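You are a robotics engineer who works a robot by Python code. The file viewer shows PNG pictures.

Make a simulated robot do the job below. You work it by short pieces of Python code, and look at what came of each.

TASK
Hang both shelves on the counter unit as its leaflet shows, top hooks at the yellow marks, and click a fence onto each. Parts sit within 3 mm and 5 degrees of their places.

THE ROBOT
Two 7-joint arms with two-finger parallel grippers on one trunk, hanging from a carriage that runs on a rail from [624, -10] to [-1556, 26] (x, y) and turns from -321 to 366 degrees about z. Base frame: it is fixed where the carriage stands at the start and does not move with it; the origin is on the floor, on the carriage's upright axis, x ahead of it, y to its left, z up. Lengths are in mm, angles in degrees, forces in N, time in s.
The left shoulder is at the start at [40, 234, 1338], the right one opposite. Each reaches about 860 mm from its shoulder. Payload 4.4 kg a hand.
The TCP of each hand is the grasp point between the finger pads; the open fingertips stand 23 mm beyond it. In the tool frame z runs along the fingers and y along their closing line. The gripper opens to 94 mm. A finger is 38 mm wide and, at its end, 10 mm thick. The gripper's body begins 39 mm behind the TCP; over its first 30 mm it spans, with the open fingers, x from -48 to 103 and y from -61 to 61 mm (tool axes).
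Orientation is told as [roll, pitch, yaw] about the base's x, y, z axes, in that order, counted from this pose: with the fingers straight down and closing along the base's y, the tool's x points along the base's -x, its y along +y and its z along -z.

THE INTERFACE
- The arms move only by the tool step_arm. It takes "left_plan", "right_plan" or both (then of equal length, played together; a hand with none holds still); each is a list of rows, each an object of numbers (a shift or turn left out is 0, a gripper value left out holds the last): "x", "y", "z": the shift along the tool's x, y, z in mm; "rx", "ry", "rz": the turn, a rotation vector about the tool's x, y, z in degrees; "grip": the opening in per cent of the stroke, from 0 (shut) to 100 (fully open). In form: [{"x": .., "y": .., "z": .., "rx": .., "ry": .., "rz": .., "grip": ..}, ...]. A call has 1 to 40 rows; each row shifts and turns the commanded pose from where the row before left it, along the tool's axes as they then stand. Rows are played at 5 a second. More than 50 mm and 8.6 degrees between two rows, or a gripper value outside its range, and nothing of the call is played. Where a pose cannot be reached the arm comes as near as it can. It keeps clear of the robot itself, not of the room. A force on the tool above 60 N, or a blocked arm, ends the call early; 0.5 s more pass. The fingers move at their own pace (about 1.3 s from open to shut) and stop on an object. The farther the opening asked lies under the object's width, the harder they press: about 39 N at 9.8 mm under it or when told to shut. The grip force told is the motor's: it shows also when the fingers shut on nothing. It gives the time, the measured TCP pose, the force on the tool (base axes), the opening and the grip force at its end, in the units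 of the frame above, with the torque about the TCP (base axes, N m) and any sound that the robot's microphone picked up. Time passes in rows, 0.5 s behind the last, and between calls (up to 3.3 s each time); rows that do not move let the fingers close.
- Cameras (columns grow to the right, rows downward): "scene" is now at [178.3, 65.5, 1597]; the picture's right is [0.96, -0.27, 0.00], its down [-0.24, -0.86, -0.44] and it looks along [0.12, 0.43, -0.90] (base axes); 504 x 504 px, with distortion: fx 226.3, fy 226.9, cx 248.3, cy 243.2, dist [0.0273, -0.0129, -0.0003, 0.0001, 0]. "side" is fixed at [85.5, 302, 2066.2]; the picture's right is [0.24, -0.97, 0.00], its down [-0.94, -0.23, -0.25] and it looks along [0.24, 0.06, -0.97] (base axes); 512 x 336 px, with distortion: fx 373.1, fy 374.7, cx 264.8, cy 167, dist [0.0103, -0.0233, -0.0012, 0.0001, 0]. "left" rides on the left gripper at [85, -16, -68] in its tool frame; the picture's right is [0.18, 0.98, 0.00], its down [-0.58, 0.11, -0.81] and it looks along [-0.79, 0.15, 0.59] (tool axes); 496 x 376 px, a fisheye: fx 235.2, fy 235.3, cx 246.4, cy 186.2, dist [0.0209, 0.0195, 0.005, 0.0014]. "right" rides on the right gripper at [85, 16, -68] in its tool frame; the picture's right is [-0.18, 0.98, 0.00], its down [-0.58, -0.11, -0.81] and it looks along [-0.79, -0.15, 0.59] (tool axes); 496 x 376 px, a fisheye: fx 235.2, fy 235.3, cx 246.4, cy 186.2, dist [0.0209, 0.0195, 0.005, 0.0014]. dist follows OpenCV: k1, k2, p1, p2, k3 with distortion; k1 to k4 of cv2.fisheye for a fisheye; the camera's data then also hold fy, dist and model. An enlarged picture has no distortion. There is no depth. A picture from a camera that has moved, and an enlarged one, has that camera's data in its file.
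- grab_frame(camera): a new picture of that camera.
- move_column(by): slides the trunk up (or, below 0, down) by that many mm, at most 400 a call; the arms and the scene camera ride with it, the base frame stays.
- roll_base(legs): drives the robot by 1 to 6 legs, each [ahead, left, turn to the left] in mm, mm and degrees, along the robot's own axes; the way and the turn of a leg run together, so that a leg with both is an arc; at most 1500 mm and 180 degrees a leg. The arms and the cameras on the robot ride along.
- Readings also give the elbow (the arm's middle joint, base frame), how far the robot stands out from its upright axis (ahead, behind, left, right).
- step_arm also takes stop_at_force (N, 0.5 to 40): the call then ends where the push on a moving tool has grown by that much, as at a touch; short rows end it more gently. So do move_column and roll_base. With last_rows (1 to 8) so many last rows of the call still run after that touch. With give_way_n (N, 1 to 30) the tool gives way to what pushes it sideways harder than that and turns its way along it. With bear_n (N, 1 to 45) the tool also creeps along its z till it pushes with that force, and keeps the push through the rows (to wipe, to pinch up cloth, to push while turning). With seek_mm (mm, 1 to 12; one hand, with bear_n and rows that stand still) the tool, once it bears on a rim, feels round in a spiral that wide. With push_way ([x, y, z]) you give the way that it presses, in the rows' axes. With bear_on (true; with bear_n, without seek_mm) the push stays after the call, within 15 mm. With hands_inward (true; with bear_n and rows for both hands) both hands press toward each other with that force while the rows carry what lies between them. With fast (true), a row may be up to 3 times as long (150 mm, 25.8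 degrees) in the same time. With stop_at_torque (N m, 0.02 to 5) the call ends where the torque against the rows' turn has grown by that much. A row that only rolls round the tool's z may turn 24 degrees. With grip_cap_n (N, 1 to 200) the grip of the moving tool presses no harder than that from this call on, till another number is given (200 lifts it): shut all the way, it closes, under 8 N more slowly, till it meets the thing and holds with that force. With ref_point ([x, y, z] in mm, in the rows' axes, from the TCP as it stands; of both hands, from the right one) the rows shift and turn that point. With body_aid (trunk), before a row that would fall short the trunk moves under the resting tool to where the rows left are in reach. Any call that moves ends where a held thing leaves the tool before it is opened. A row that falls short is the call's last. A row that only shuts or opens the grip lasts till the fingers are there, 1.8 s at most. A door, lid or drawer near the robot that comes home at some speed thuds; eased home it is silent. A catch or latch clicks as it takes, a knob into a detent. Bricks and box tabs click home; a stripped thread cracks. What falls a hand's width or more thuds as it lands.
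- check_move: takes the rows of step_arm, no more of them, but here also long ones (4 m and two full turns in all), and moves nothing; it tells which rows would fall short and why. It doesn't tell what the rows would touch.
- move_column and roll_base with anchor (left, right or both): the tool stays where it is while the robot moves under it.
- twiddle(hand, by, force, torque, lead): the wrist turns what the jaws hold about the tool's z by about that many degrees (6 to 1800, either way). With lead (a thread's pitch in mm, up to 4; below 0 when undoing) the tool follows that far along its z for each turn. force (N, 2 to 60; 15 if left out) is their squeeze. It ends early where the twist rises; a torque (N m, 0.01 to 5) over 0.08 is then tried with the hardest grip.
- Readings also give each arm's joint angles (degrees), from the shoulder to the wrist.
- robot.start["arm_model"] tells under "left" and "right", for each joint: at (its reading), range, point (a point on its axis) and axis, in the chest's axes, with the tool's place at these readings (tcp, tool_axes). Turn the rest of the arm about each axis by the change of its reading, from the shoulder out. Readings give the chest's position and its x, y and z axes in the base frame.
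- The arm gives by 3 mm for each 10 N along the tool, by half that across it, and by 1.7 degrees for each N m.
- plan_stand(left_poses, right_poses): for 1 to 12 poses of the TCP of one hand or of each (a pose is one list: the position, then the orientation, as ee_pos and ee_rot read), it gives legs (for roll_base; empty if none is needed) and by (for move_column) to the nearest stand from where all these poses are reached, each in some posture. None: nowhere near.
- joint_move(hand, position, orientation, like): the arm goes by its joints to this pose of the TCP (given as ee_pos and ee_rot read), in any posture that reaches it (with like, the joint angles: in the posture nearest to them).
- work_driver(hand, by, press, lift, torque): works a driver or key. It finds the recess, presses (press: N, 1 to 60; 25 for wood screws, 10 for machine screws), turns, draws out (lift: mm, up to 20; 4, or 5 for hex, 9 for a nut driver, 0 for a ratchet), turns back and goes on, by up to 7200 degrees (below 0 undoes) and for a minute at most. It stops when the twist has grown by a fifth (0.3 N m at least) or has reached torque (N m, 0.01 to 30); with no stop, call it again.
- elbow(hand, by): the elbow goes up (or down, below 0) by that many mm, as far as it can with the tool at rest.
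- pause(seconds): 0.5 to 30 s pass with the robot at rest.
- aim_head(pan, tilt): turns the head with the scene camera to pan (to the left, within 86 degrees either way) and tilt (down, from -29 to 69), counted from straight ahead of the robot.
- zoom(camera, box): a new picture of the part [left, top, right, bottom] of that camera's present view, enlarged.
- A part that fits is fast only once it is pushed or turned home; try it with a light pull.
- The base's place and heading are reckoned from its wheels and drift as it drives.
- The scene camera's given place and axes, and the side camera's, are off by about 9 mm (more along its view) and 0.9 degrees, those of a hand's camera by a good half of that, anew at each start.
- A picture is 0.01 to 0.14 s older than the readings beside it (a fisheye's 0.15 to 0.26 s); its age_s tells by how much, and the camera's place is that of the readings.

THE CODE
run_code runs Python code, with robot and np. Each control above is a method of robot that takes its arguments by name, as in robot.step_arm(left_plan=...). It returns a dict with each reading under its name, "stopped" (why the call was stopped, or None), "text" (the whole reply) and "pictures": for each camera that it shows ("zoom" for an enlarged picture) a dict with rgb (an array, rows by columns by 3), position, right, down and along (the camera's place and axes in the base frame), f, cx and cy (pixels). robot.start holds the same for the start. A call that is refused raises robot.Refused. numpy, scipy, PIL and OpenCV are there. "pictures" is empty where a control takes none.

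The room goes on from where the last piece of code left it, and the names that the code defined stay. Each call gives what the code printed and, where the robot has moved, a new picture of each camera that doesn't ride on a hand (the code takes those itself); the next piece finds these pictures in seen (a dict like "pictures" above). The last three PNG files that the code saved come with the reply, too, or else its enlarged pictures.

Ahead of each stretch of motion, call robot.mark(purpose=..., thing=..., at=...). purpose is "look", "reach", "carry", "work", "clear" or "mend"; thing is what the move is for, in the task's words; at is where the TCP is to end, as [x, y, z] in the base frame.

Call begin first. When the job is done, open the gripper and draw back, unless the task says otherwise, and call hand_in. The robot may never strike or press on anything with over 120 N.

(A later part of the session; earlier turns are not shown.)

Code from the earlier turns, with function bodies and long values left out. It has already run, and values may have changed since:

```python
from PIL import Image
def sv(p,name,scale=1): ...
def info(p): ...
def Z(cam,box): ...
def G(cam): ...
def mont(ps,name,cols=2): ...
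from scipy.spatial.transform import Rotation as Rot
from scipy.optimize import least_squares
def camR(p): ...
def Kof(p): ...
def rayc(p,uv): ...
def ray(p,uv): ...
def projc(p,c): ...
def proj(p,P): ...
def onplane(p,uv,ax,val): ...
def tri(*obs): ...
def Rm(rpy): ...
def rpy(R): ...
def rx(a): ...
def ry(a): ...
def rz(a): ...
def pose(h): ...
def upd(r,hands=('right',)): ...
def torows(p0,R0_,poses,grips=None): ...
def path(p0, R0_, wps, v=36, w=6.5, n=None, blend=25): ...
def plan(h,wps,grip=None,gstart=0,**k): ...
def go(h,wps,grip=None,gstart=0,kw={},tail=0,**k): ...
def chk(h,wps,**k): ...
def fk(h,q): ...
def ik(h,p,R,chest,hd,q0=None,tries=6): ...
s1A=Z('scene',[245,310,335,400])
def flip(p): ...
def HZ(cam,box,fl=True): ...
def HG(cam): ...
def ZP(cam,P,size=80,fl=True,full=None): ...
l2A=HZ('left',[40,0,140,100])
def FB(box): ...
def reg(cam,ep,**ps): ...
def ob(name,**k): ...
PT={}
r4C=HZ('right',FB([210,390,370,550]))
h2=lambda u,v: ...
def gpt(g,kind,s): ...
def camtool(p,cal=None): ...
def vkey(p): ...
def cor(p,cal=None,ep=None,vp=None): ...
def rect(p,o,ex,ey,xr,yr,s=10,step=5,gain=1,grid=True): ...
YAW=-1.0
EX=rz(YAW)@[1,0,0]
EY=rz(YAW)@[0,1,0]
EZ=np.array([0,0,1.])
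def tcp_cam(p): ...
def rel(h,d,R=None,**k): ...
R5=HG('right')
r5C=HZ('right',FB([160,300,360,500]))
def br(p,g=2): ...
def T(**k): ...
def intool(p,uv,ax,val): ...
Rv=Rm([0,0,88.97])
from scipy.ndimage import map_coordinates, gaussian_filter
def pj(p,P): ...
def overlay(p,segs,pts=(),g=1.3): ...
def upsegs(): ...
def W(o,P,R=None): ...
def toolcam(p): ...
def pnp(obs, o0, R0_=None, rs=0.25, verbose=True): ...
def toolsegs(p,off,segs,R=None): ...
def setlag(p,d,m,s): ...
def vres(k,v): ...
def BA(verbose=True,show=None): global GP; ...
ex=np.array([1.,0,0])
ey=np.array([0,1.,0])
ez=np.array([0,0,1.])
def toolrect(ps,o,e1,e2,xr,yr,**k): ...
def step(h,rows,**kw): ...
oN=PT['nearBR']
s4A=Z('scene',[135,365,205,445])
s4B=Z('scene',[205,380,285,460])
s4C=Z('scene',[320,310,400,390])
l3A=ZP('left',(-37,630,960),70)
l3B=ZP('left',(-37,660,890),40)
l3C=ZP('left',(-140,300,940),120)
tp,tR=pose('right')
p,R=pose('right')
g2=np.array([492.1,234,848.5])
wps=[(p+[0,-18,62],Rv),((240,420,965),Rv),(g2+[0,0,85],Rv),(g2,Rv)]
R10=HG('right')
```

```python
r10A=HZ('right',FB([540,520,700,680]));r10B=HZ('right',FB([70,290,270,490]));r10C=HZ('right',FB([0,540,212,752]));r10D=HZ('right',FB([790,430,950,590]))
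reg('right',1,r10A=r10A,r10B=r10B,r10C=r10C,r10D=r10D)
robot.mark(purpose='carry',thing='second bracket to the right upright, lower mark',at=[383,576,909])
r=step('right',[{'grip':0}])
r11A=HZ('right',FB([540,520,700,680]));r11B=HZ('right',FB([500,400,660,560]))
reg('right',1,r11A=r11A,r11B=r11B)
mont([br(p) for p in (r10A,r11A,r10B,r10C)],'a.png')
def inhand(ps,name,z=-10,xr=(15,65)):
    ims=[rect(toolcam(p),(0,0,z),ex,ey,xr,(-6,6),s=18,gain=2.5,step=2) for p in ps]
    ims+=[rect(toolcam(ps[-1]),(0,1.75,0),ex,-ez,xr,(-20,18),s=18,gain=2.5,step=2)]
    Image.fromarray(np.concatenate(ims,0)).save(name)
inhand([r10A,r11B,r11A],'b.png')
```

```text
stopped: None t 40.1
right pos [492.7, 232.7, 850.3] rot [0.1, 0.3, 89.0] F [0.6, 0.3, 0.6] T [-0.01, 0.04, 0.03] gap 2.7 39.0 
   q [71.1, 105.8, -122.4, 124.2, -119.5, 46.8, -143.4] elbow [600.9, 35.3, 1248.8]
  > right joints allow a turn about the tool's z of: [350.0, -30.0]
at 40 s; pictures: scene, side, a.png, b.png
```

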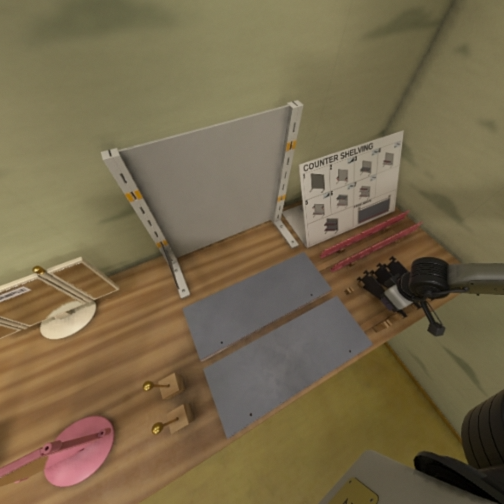

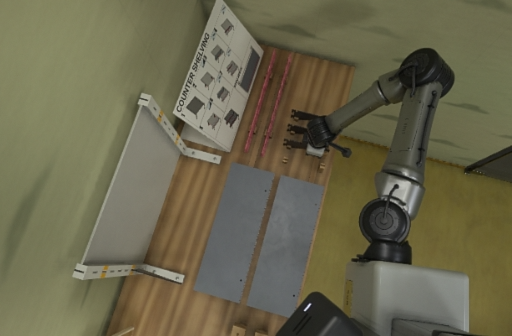

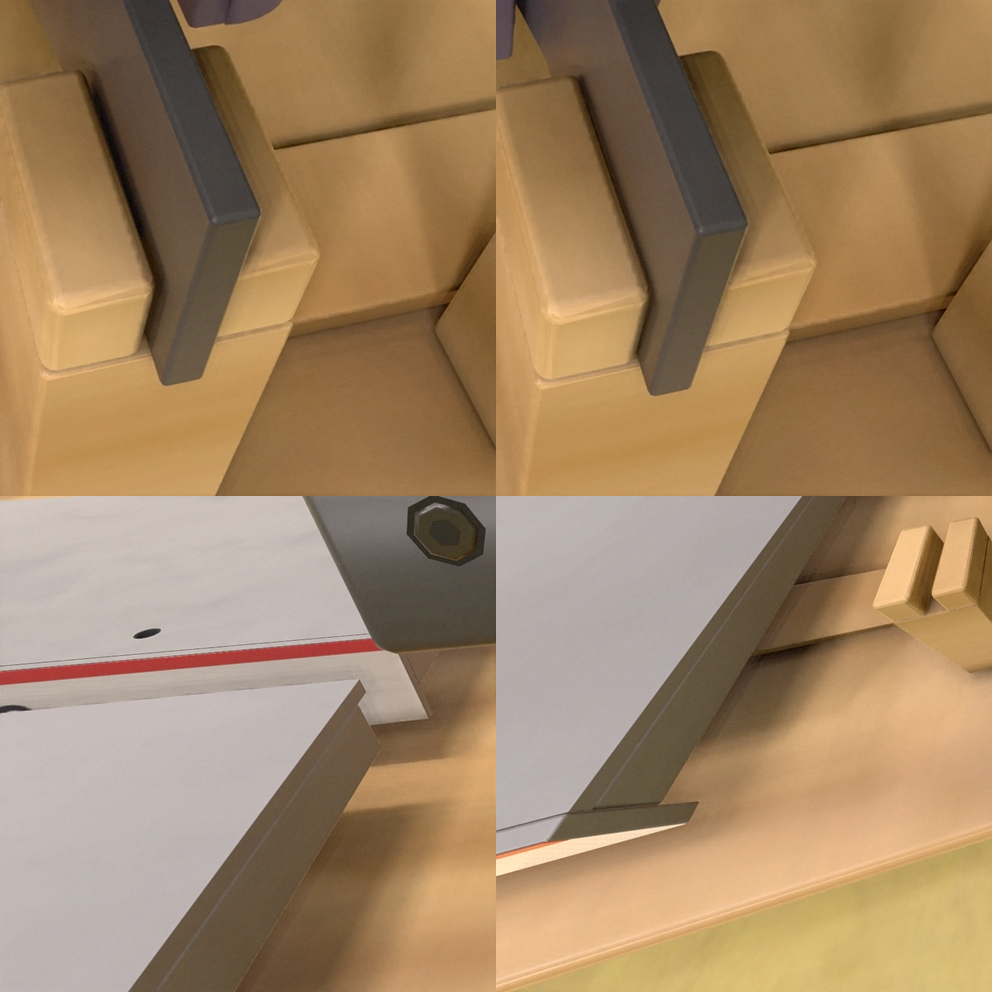

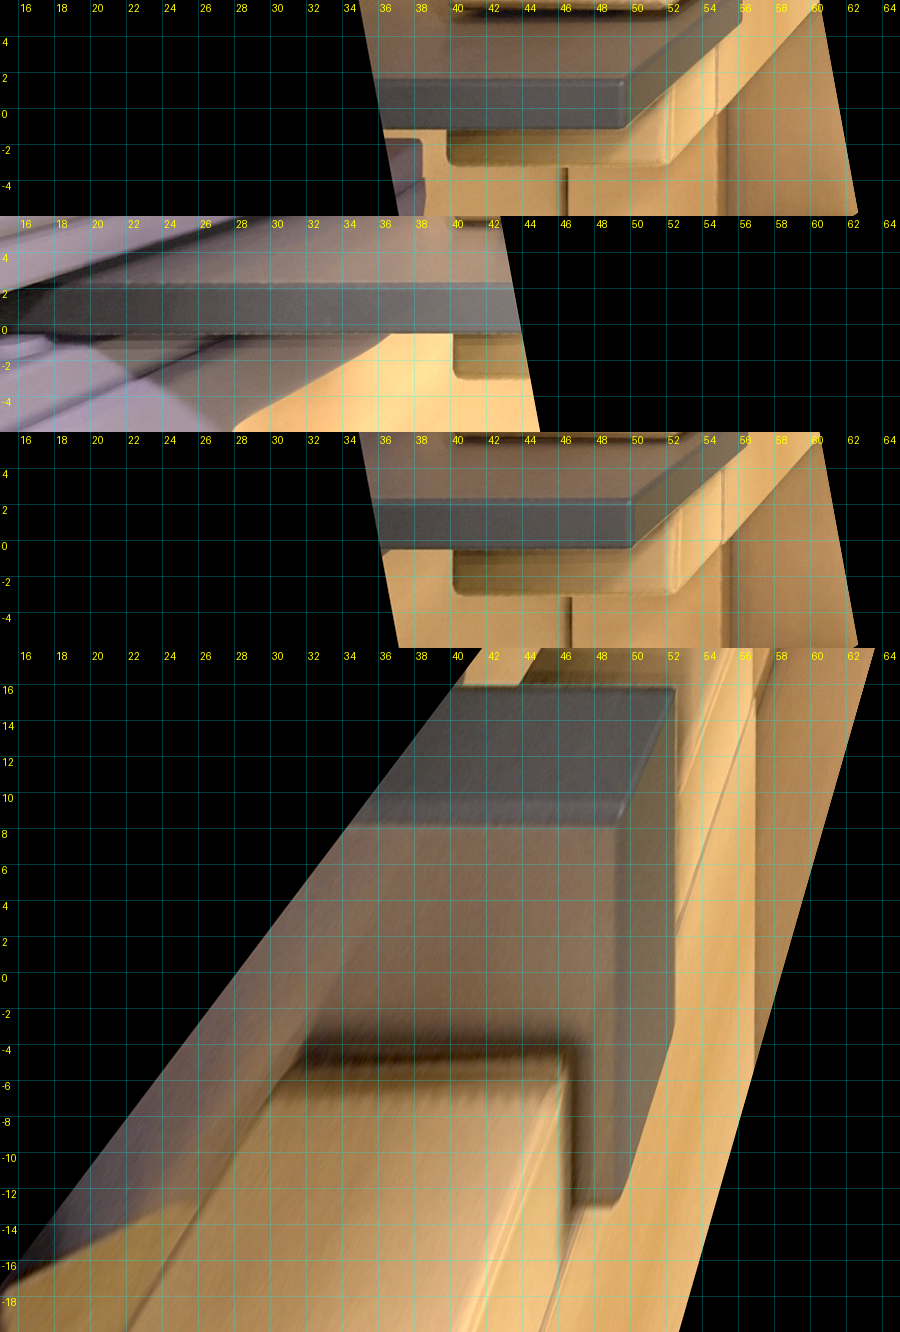

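```python
p,R=pose('right')
pre=PT['URlo']-EY*(110.7+10)+[0,0,13-8.4]
r=go('right',[(p+[0,0,95],Rv),(pre+[0,-110,15],Rv),(pre,Rv)],blend=45,tail=2)
R12=HG('right')
r12A=HZ('right',FB([400,380,560,540]));r12B=HZ('right',FB([420,540,580,700]));r12C=HZ('right',FB([0,170,200,370]));r12D=HZ('right',FB([540,520,700,680]))
reg('right',1,r12A=r12A,r12B=r12B,r12C=r12C,r12D=r12D)
def upsegs():
    zb=-127.45
    S=[((-15,0,zb),(-15,0,300)),((15,0,zb),(15,0,300)),((-15,0,zb),(15,0,zb))]
    for k in range(-2,6):
        z=50*k;S+=[((-2.8,0,z-13),(-2.8,0,z+13)),((2.8,0,z-13),(2.8,0,z+13)),((-2.8,0,z+13),(2.8,0,z+13)),((-2.8,0,z-13),(2.8,0,z-13))]
    S+=[((-15,0,zb),(-15,-130,zb)),((15,0,zb),(15,-130,zb)),((-15,-130,zb),(15,-130,zb))]
    return np.array(S,float)
off=EY*120.7-[0,0,4.6]
mont([overlay(toolcam(p),toolsegs(p,off,upsegs()),[toolsegs(p,off,(0,y,-125.5)) for y in(-30,-110)]) for p in (r12A,r12B)]+[r12C,br(r12D)],'a.png')
sv(flip(R12),'b.png',2)
```

```text
stopped: None t 43.6
right pos [380.0, 555.2, 924.2] rot [-0.1, -0.2, 88.9] F [-0.2, -0.1, -1.5] T [-0.06, 0.02, -0.01] gap 2.7 39.2 
   q [77.4, 65.3, -97.5, 92.1, -96.4, 71.2, -143.7] elbow [529.2, 284.4, 1195.6]
  > right joints allow a turn about the tool's z of: [310.0, -20.0]
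at 44 s; pictures: scene, side, a.png, b.png
```

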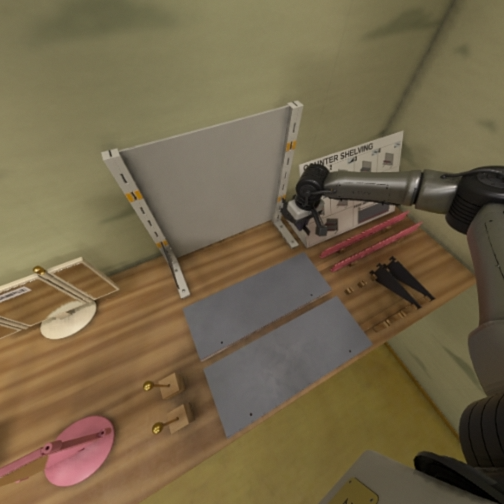

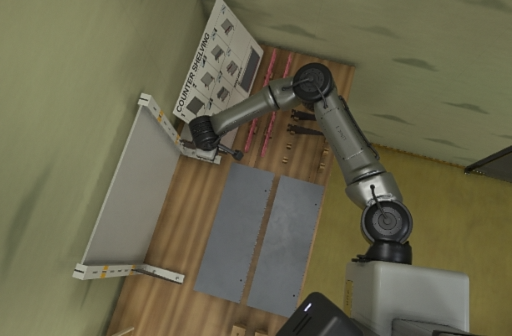

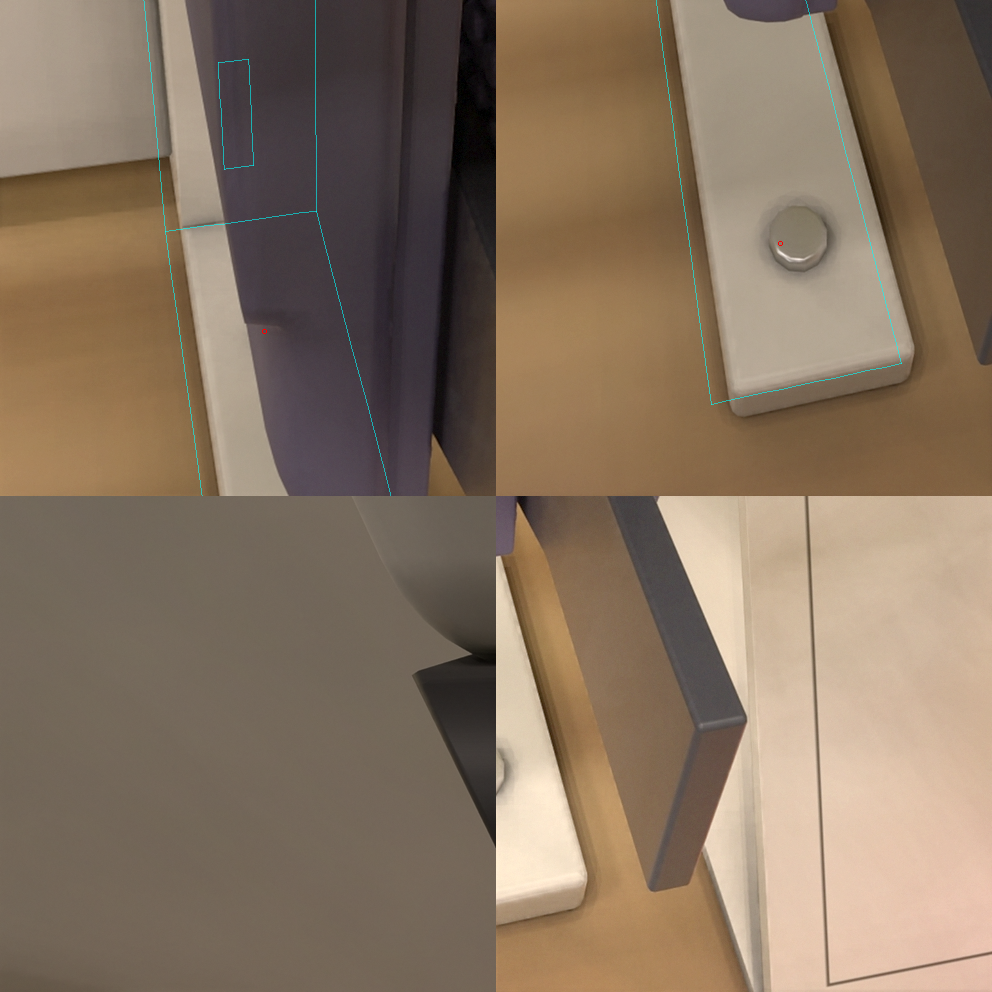

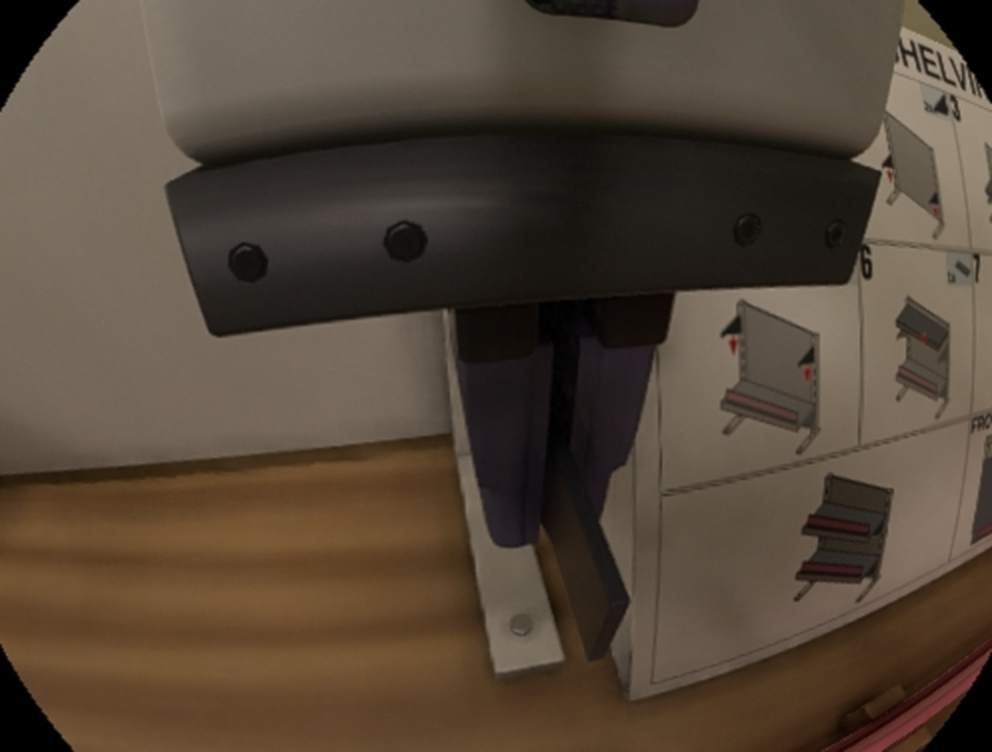

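```python
def pnp2(obs,lines,off0,rs=.12,R0_=None,verbose=True):
    tp,tR=(obs or lines)[0][0]['tool'];R0_=rz(YAW) if R0_ is None else R0_
    def f(x):
        R=Rot.from_rotvec(np.radians(x[3:])).as_matrix()@R0_;res=[]
        for p,(u,v),m in obs: res+=list(pj(toolcam(p),(x[:3]+R@np.array(m,float))@tR)[0]-[u%496,v%496])
        for p,(u,v),a,b in lines:
            c=toolcam(p);A,B=[camR(c).T@((x[:3]+R@np.array(m,float))@tR-c['position']) for m in(a,b)];n=np.cross(A,B)
            d=np.array([(u%496-p['cx'])/p['f'],(v%496-p['cy'])/p['f'],1]);res.append(n@d/np.hypot(n[0],n[1])*p['f'])
        return np.r_[res,x[3:]/rs]
    s=least_squares(f,np.r_[off0,0,0,0],loss='soft_l1',f_scale=2);cov=np.linalg.inv(s.jac.T@s.jac)
    if verbose: print('offset',s.x[:3],'in tool',s.x[:3]@tR,'+-',np.sqrt(np.diag(cov))[:3],'rot',s.x[3:],'abs',tp+s.x[:3],'\n res',s.fun[:-3].round(0).astype(int).tolist())
    return s.x[:3],Rot.from_rotvec(np.radians(s.x[3:])).as_matrix()@R0_
zb=-127.45
d12,R12u=pnp2([(r12A,(182,229),(-14.8,.6,zb)),(r12B,(799,235),(0,-110,-125.5))],
 [(r12A,(162,0),(-15,0,0),(-15,0,-100)),(r12A,(219,495),(-15,0,zb-.5),(-15,-100,zb-.5)),(r12B,(672,0),(-15,0,zb-.5),(-15,-100,zb-.5)),(r12B,(729,395),(-15,0,zb-.5),(-15,-100,zb-.5)),
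  (r12B,(825,12),(15,0,zb-.5),(15,-100,zb-.5)),(r12B,(912,345),(15,0,zb-.5),(15,-100,zb-.5))],off)
mont([overlay(toolcam(p),toolsegs(p,d12,upsegs(),R12u),[toolsegs(p,d12,(0,y,-125.5),R12u) for y in(-30,-110)]) for p in (r12A,r12B)],'a.png')
lf=[HZ('right',FB(b)) for b in([700,290,880,470],[770,460,920,610],[842,220,992,440],[872,380,992,560])]
mont([br(p,1.3) for p in lf],'b.png')
```

```text
offset [  5.34 122.21  -6.58] in tool [-122.27   -2.98    7.01] +- [0.23 0.38 0.57] rot [-0.02  0.02 -0.04] abs [385.34 677.41 917.62] 
 res [0, 0, -2, 1, 0, 2, -1, 1, -2, 1]
at 44 s; pictures: a.png, b.png
```

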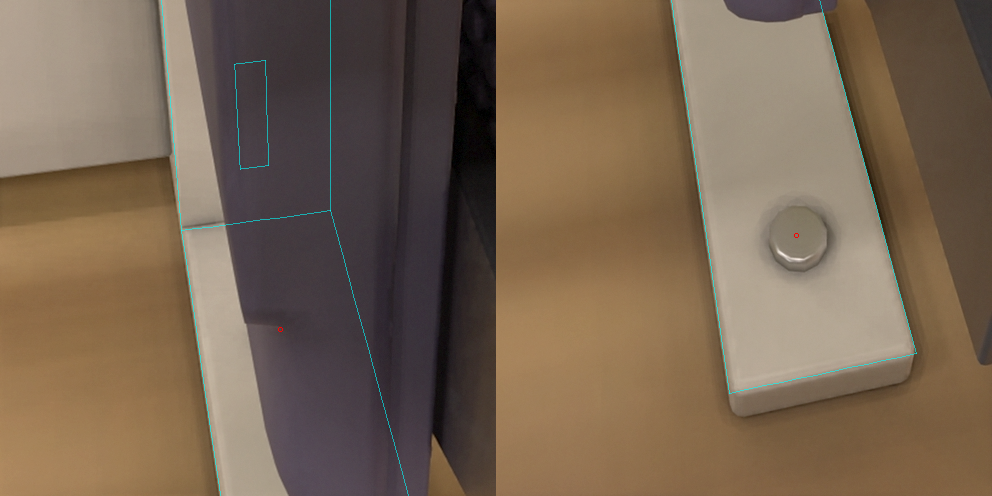

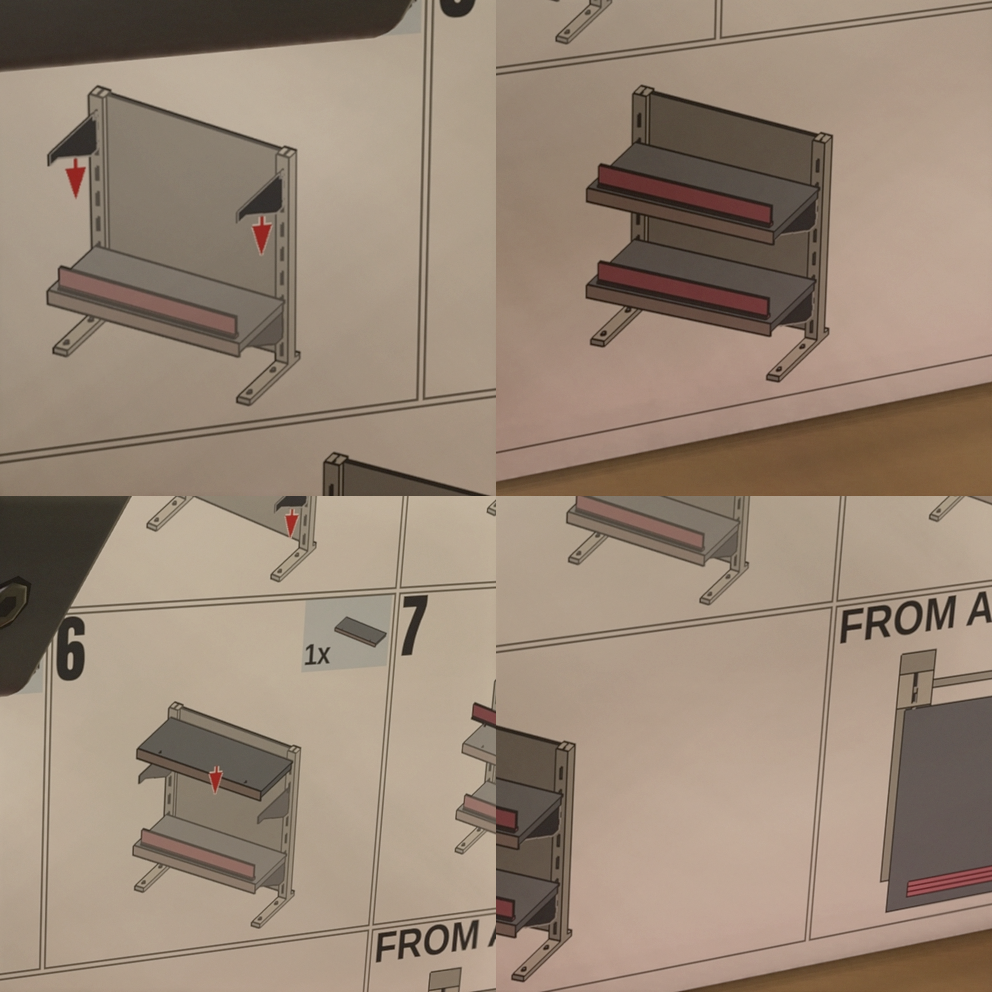

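```python
robot.mark(purpose='work',thing='second bracket: hooks into the right upright',at=[383.5,575.5,909.5])
r=step('right',[{'x':-2.5,'y':-1.8,'z':1.2},{'x':-3,'y':-1.4,'z':.9},{'x':-3}]+[{'x':-2.1}]*7+[{'x':0.}]*2,stop_at_force=6)
r13A=HZ('right',FB([400,380,560,540]));r13B=HZ('right',FB([420,540,580,700]))
reg('right',1,r13A=r13A,r13B=r13B)
off=EY*100.7-[0,0,4.6]
mont([overlay(toolcam(p),toolsegs(p,off,upsegs()),[toolsegs(p,off,(0,y,-125.5)) for y in(-30,-110)]) for p in (r13A,r13B)],'a.png')
```

```text
stopped: stopped in row 7 (right hand): the force on the tool changed by as much as was asked; the commanded pose now lies on the row's line, as far along as the tool got t 45.5
right pos [385.6, 563.0, 921.4] rot [-0.1, 0.1, 88.9] F [0.5, -2.6, -1.9] T [-0.22, -0.02, 0.01] gap 2.7 38.5 
   q [77.0, 64.0, -97.2, 88.9, -95.7, 71.2, -145.7] elbow [527.4, 290.7, 1193.2]
  > right joints allow a turn about the tool's z of: [320.0, -20.0]
  > stopped in row 7 (right hand): the force on the tool changed by as much as was asked; the commanded pose now lies on the row's line, as far along as the tool got
at 46 s; pictures: scene, side, a.png
```

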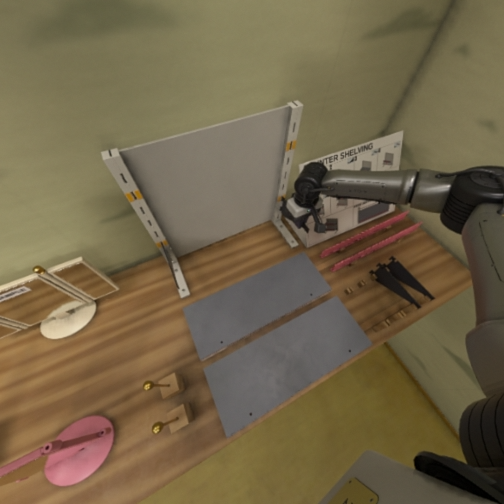

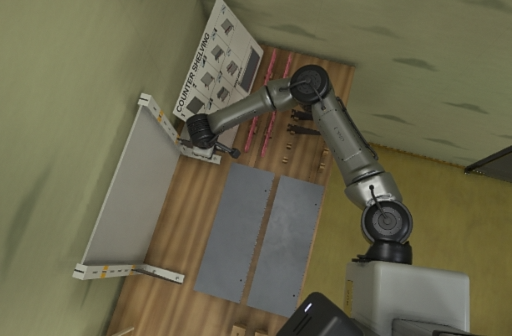

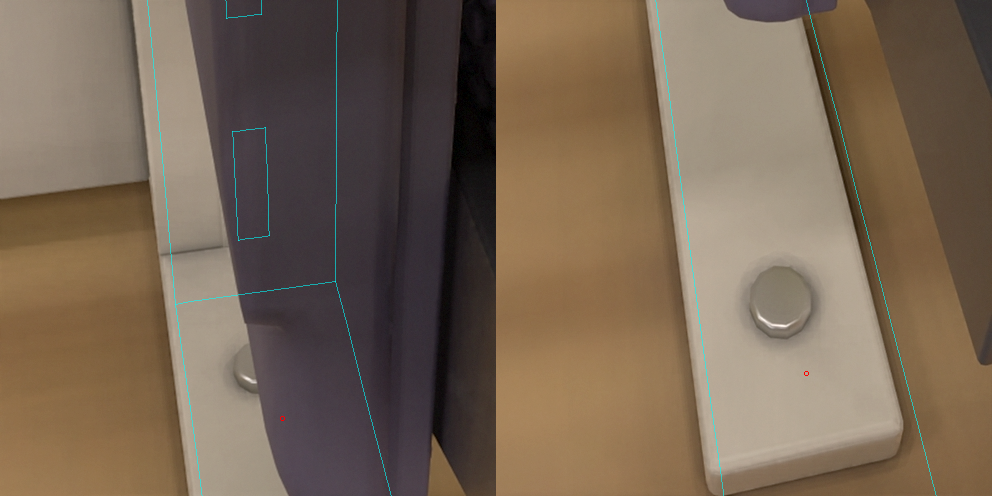

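```python
def edgefit_line(p,a,b,n=14,w=7,sign=0):
    # strongest edge near the image segment a-b; returns points
    g=gaussian_filter(p['rgb'].astype(float),(1,1,0));a=np.array(a,float);b=np.array(b,float);t=(b-a)/np.linalg.norm(b-a);nn=np.array([-t[1],t[0]]);out=[]
    for s in np.linspace(0,1,n):
        c=a+(b-a)*s;k=np.arange(-w,w+.01,.25);pr=0
        for o in(-2,0,2):
            P=c+o*t+k[:,None]*nn;pr=pr+np.stack([map_coordinates(g[...,ch],[P[:,1],P[:,0]],order=1,mode='nearest') for ch in range(3)],1)
        gr=np.gradient(pr,axis=0);m=np.linalg.norm(gr,axis=1) if sign==0 else sign*gr.sum(1)
        out.append(c+k[np.argmax(m)]*nn)
    return np.array(out)
d13,R13u=pnp2([(r13A,(161,255),(-14.8,.6,zb)),(r13B,(781,300),(0,-110,-125.5))],
 [(r13A,(137,0),(-15,0,0),(-15,0,-100)),(r13A,(193,495),(-15,0,zb-.5),(-15,-100,zb-.5)),(r13B,(646,0),(-15,0,zb-.5),(-15,-100,zb-.5)),(r13B,(705,475),(-15,0,zb-.5),(-15,-100,zb-.5)),
  (r13B,(803,25),(15,0,zb-.5),(15,-100,zb-.5)),(r13B,(901,420),(15,0,zb-.5),(15,-100,zb-.5))],off)
s5=ZP('scene',(385,660,900),45);d5=ZP('side',(385,660,900),50);r13D=HZ('right',FB([540,520,700,680]))
mont([br(s5,1.4),br(d5,1.4),br(r13D),overlay(toolcam(r13B),toolsegs(r13B,d13,upsegs(),R13u))],'a.png')
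```

```text
offset [  0.58 110.85  -2.97] in tool [-110.84    1.55    2.78] +- [0.26 0.32 0.51] rot [ 0.07  0.13 -0.25] abs [386.18 673.85 918.43] 
 res [1, 1, -1, 0, -1, -3, 1, 1, 1, 1]
at 46 s; pictures: a.png
```

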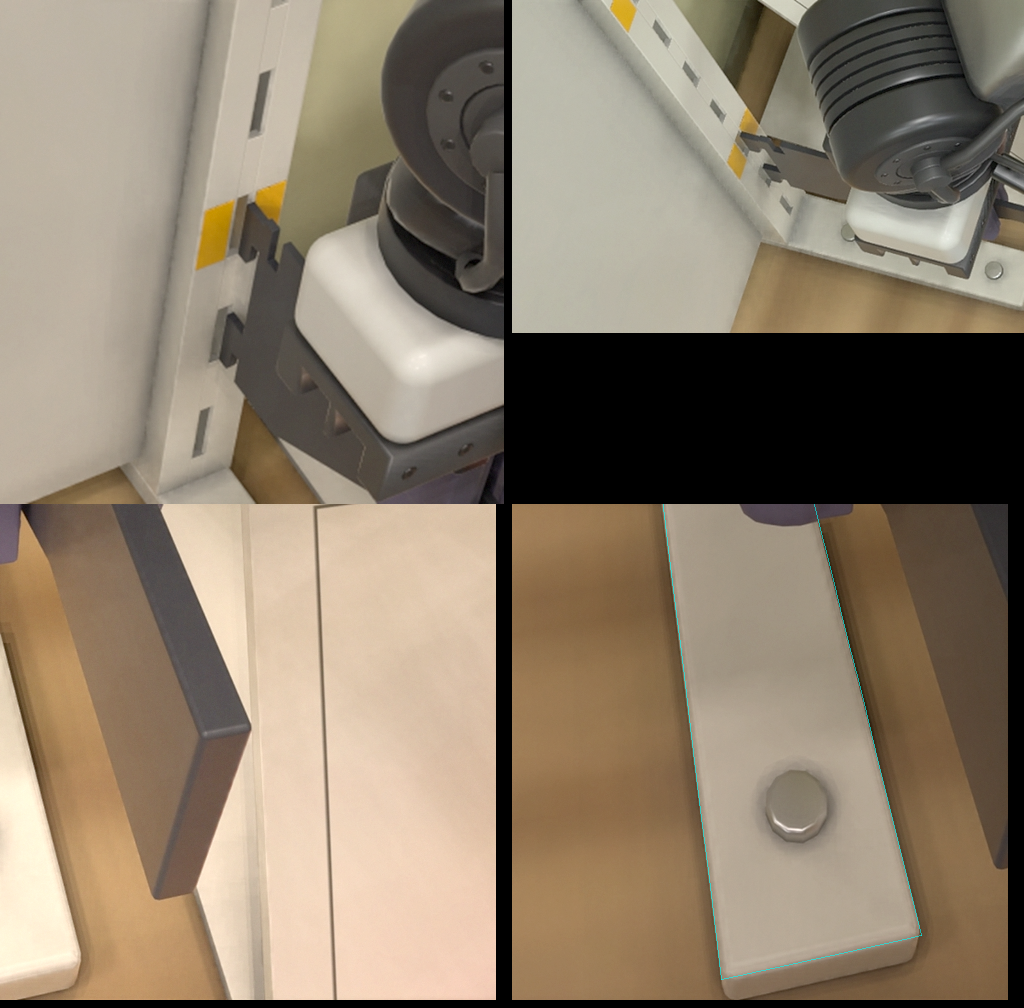

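```python
s5=ZP('scene',(385,670,895),36);d5=ZP('side',(385,670,895),36)
s5['cam']='scene';s5['ep']=1;d5['cam']='side';d5['ep']=1
mont([rect(cor(s5),PT['URlo'],EX,EZ,(-18,22),(-70,20),s=11,gain=1.5),rect(cor(d5),PT['URlo'],EX,EZ,(-18,22),(-70,20),s=11,gain=1.5)],'a.png')
print(cor(s5)['position'])
```

```text
[  18.84  233.7  1495.51]
at 46 s; pictures: a.png
```

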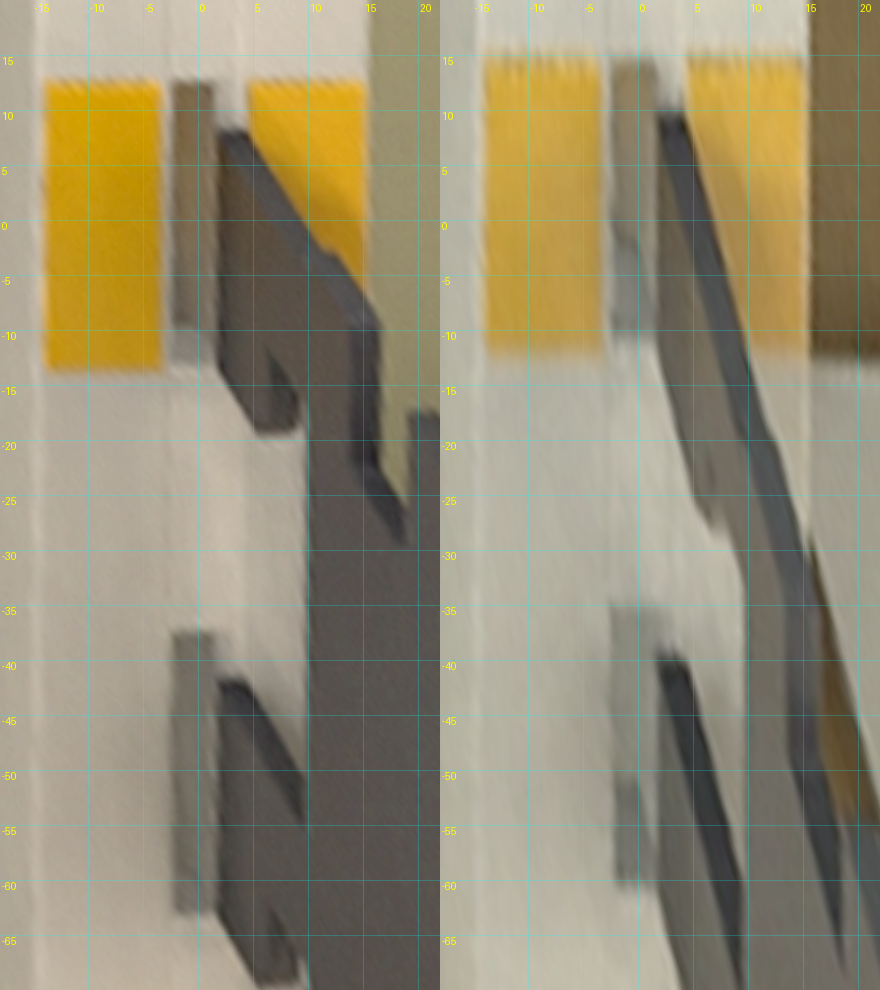

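```python
robot.mark(purpose='work',thing='second bracket: hooks into the right upright',at=[383.5,575.5,909.5])
r=step('right',[{'x':1.2,'y':.9,'z':-.8},{'y':1.6,'z':-1.2},{'x':0.},{'x':0.}])
def slotview(o,name='a.png',size=36):
    s=ZP('scene',o+[0,-4,-25],size);d=ZP('side',o+[0,-4,-25],size);s['cam']='scene';s['ep']=1;d['cam']='side';d['ep']=1
    mont([rect(cor(s),o,EX,EZ,(-18,22),(-70,20),s=11,gain=1.5),rect(cor(d),o,EX,EZ,(-18,22),(-70,20),s=11,gain=1.5)],name);return s,d
_=slotview(PT['URlo'])
```

```text
stopped: None t 46.4
right pos [382.5, 564.0, 923.3] rot [0.0, -0.2, 88.9] F [0.4, 0.2, -1.6] T [-0.08, 0.02, 0.03] gap 2.7 38.8 
   q [77.1, 64.1, -97.1, 89.6, -95.9, 71.2, -145.2] elbow [524.4, 291.7, 1193.5]
  > right joints allow a turn about the tool's z of: [310.0, -20.0]
at 46 s; pictures: scene, side, a.png
```

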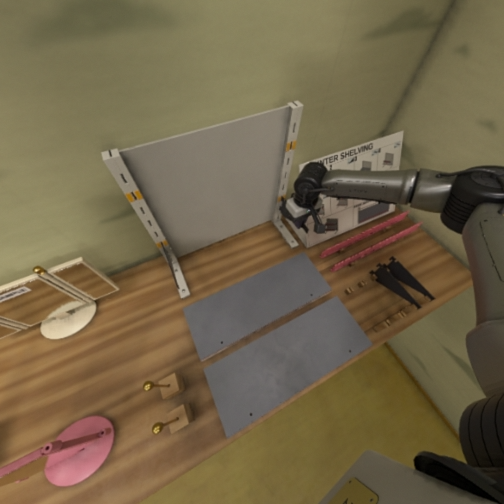

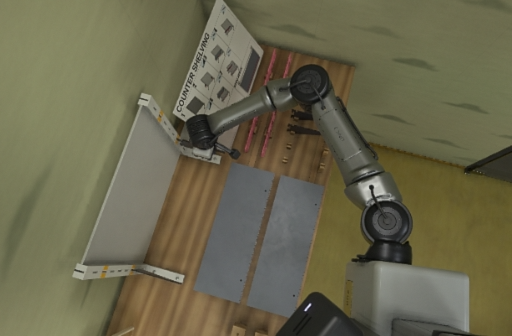

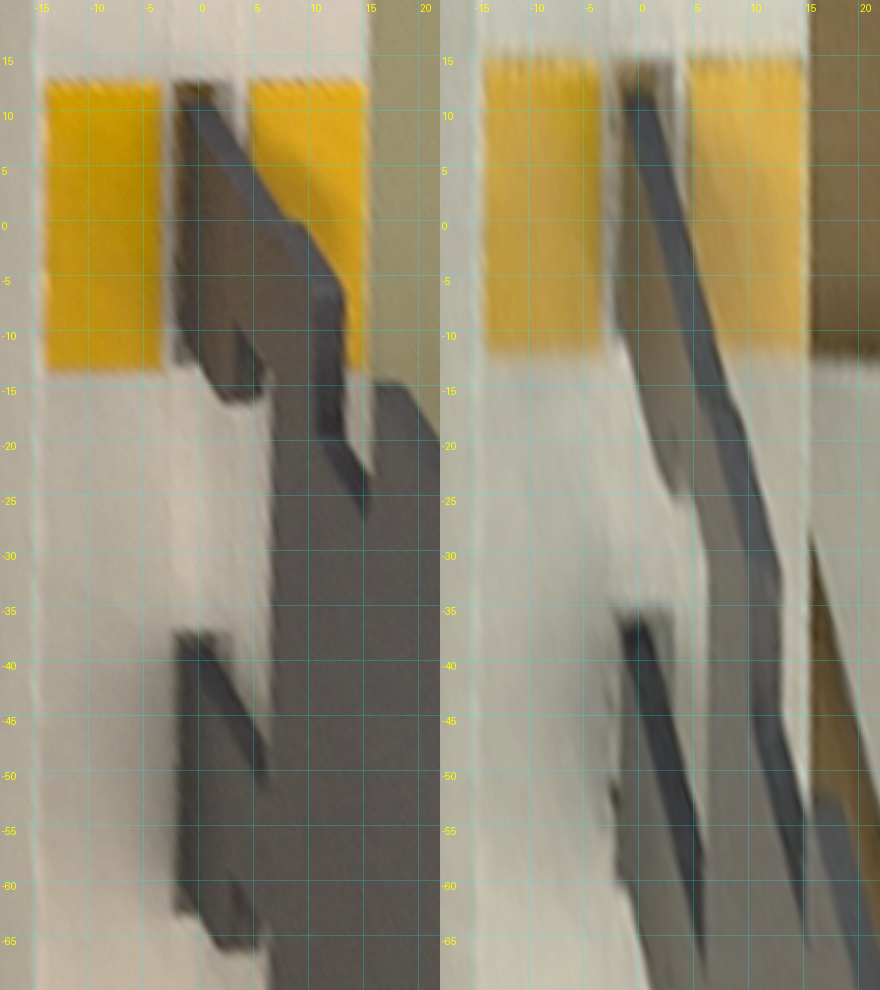

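```python
r=step('right',[{'x':-2.,'y':-.2}]+[{'x':-2.}]*4+[{'x':-1.2}]+[{'x':0.}]*2,stop_at_force=6)
_=slotview(PT['URlo'])
```

```text
stopped: None t 48.2
right pos [382.4, 575.0, 923.9] rot [-0.1, 0.1, 88.9] F [0.1, -1.8, -0.5] T [-0.12, 0.01, -0.01] gap 2.7 39.5 
   q [77.1, 62.7, -96.8, 87.0, -95.3, 71.6, -146.5] elbow [521.5, 298.8, 1190.7]
  > right joints allow a turn about the tool's z of: [320.0, -20.0]
at 48 s; pictures: scene, side, a.png
```

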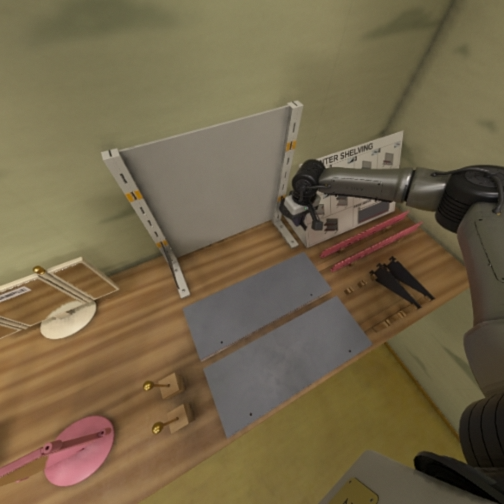

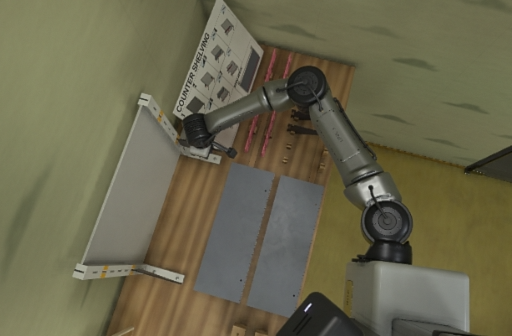

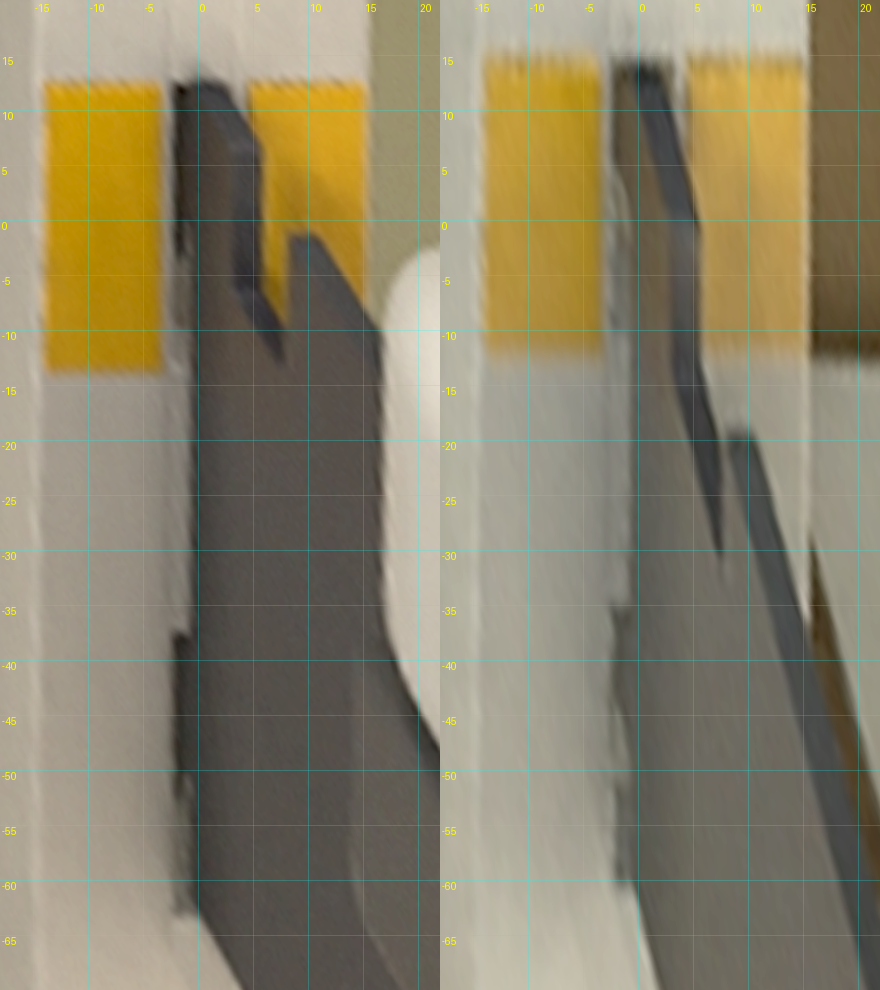

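```python
r=step('right',[{'x':-.3,'z':2.}]+[{'z':2.}]*7+[{'x':0.}]*2,stop_at_force=11)
_=slotview(PT['URlo'])
```

```text
stopped: stopped in row 5 (right hand): the force on the tool changed by as much as was asked; the commanded pose now lies on the row's line, as far along as the tool got t 49.6
right pos [383.0, 574.3, 920.2] rot [0.0, -0.5, 88.7] F [0.6, -3.8, 0.3] T [-0.03, -0.01, -0.02] gap 2.7 39.0 
   q [76.7, 62.8, -96.6, 87.1, -95.6, 70.9, -146.2] elbow [521.7, 297.0, 1189.6]
  > right joints allow a turn about the tool's z of: [320.0, -20.0]
  > stopped in row 5 (right hand): the force on the tool changed by as much as was asked; the commanded pose now lies on the row's line, as far along as the tool got
at 50 s; pictures: scene, side, a.png
```

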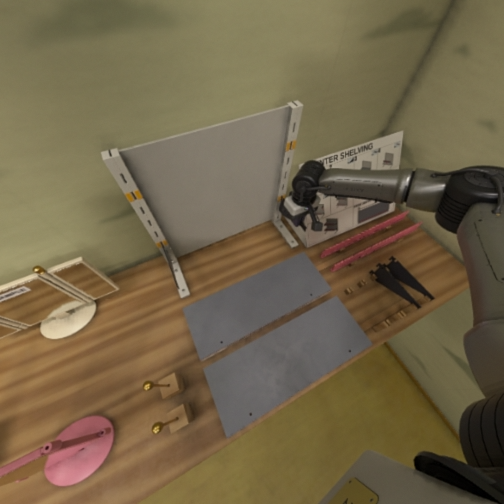

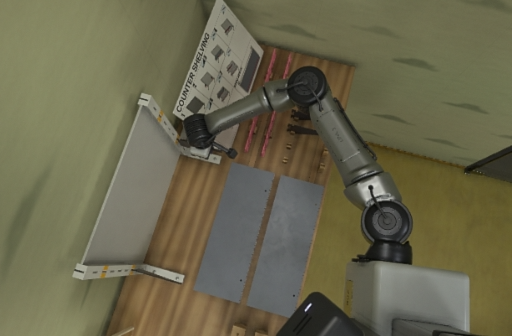

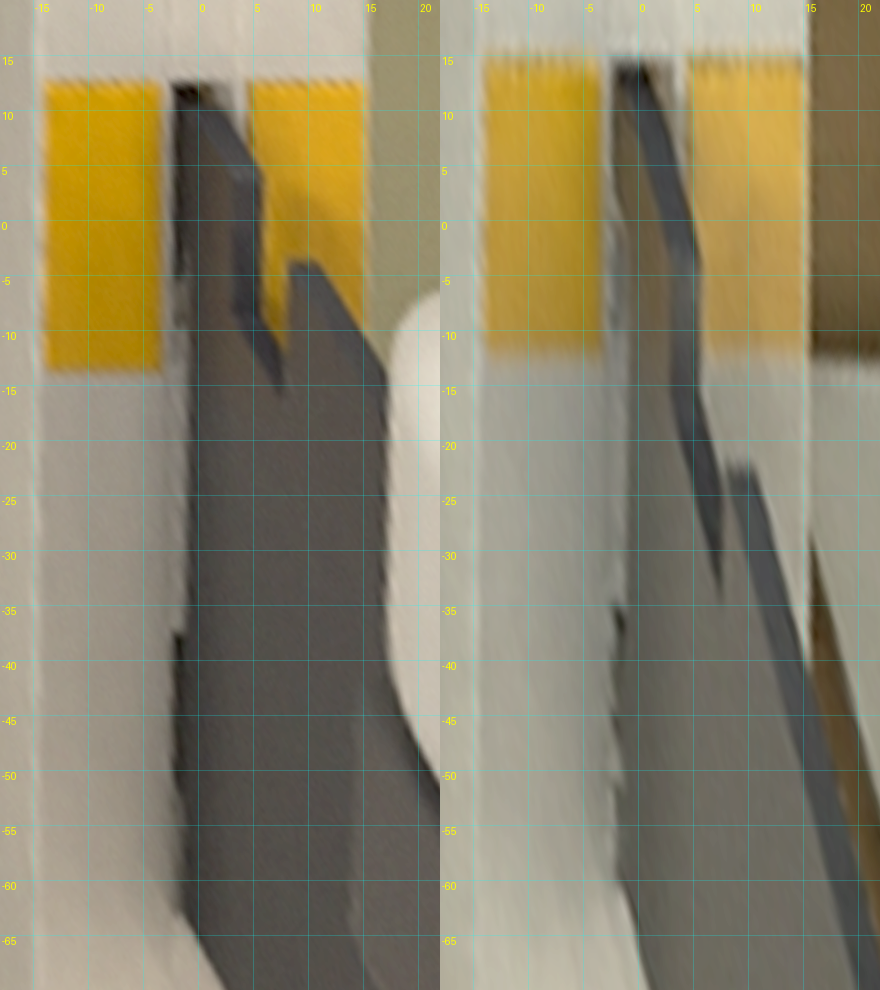

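```python
r=step('right',[{'x':-.7,'z':-1.6,'ry':.3},{'x':-.7,'z':-.6,'ry':.3},{'x':0.},{'x':0.}])
_=slotview(PT['URlo'])
```

```text
stopped: None t 50.5
right pos [382.6, 574.9, 922.5] rot [-0.1, 0.6, 88.7] F [0.3, -4.6, -0.3] T [-0.03, 0.03, 0.01] gap 2.7 38.8 
   q [77.0, 62.3, -96.6, 86.4, -95.0, 72.0, -146.6] elbow [520.5, 301.5, 1191.0]
  > right joints allow a turn about the tool's z of: [320.0, -20.0]
at 51 s; pictures: scene, side, a.png
```

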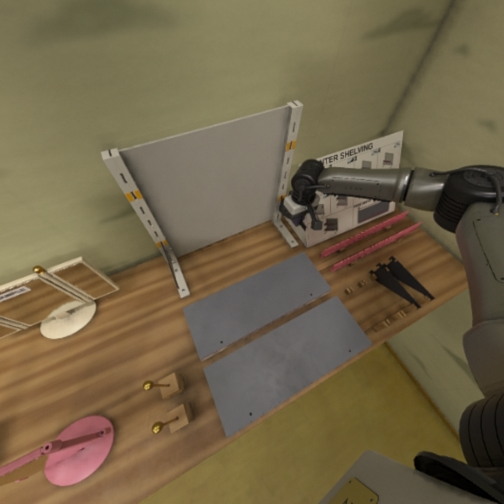

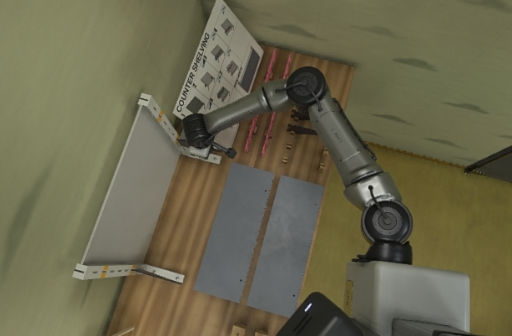

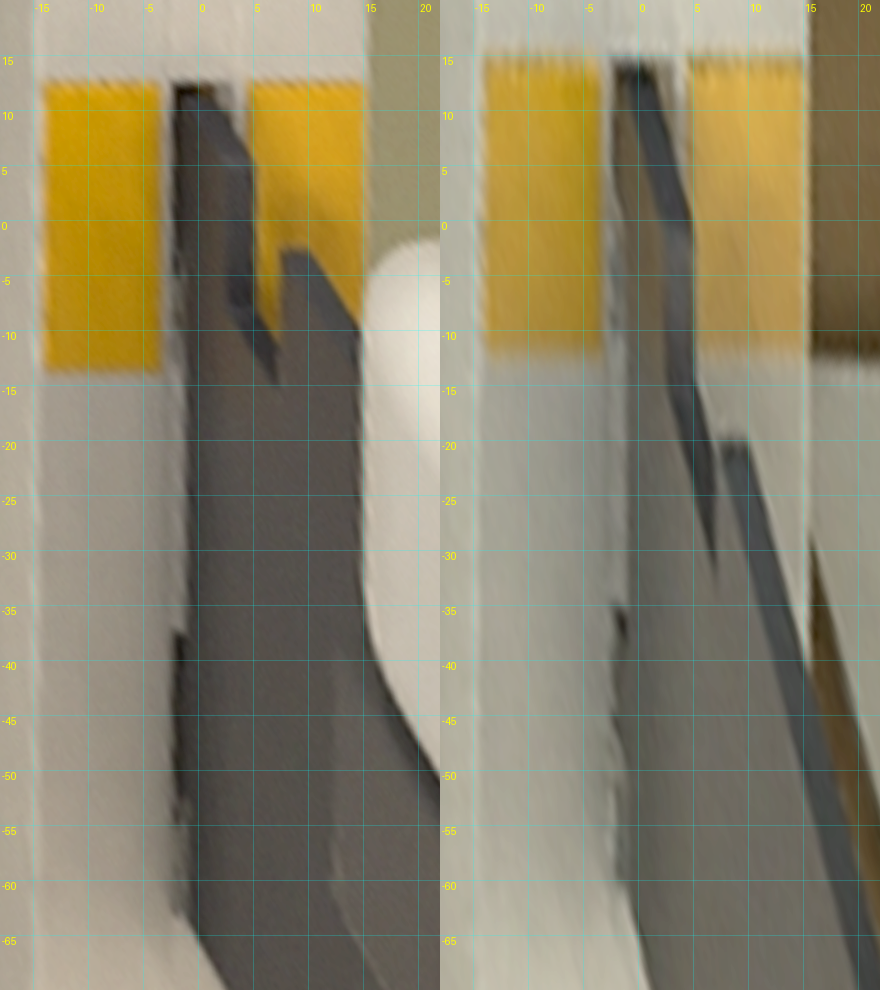

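```python
r=step('right',[{'x':.3,'z':2.}]+[{'z':2.}]*6+[{'x':0.}]*2,stop_at_force=12)
_=slotview(PT['URlo'])
```

```text
stopped: None t 52.5
right pos [383.9, 575.1, 910.7] rot [-0.1, 0.3, 88.8] F [-0.6, -7.3, 4.3] T [0.18, 0.05, -0.02] gap 2.7 39.2 
   q [75.8, 61.9, -96.7, 85.6, -95.4, 70.6, -146.8] elbow [518.4, 300.8, 1183.7]
  > right joints allow a turn about the tool's z of: [320.0, -20.0]
at 53 s; pictures: scene, side, a.png
```

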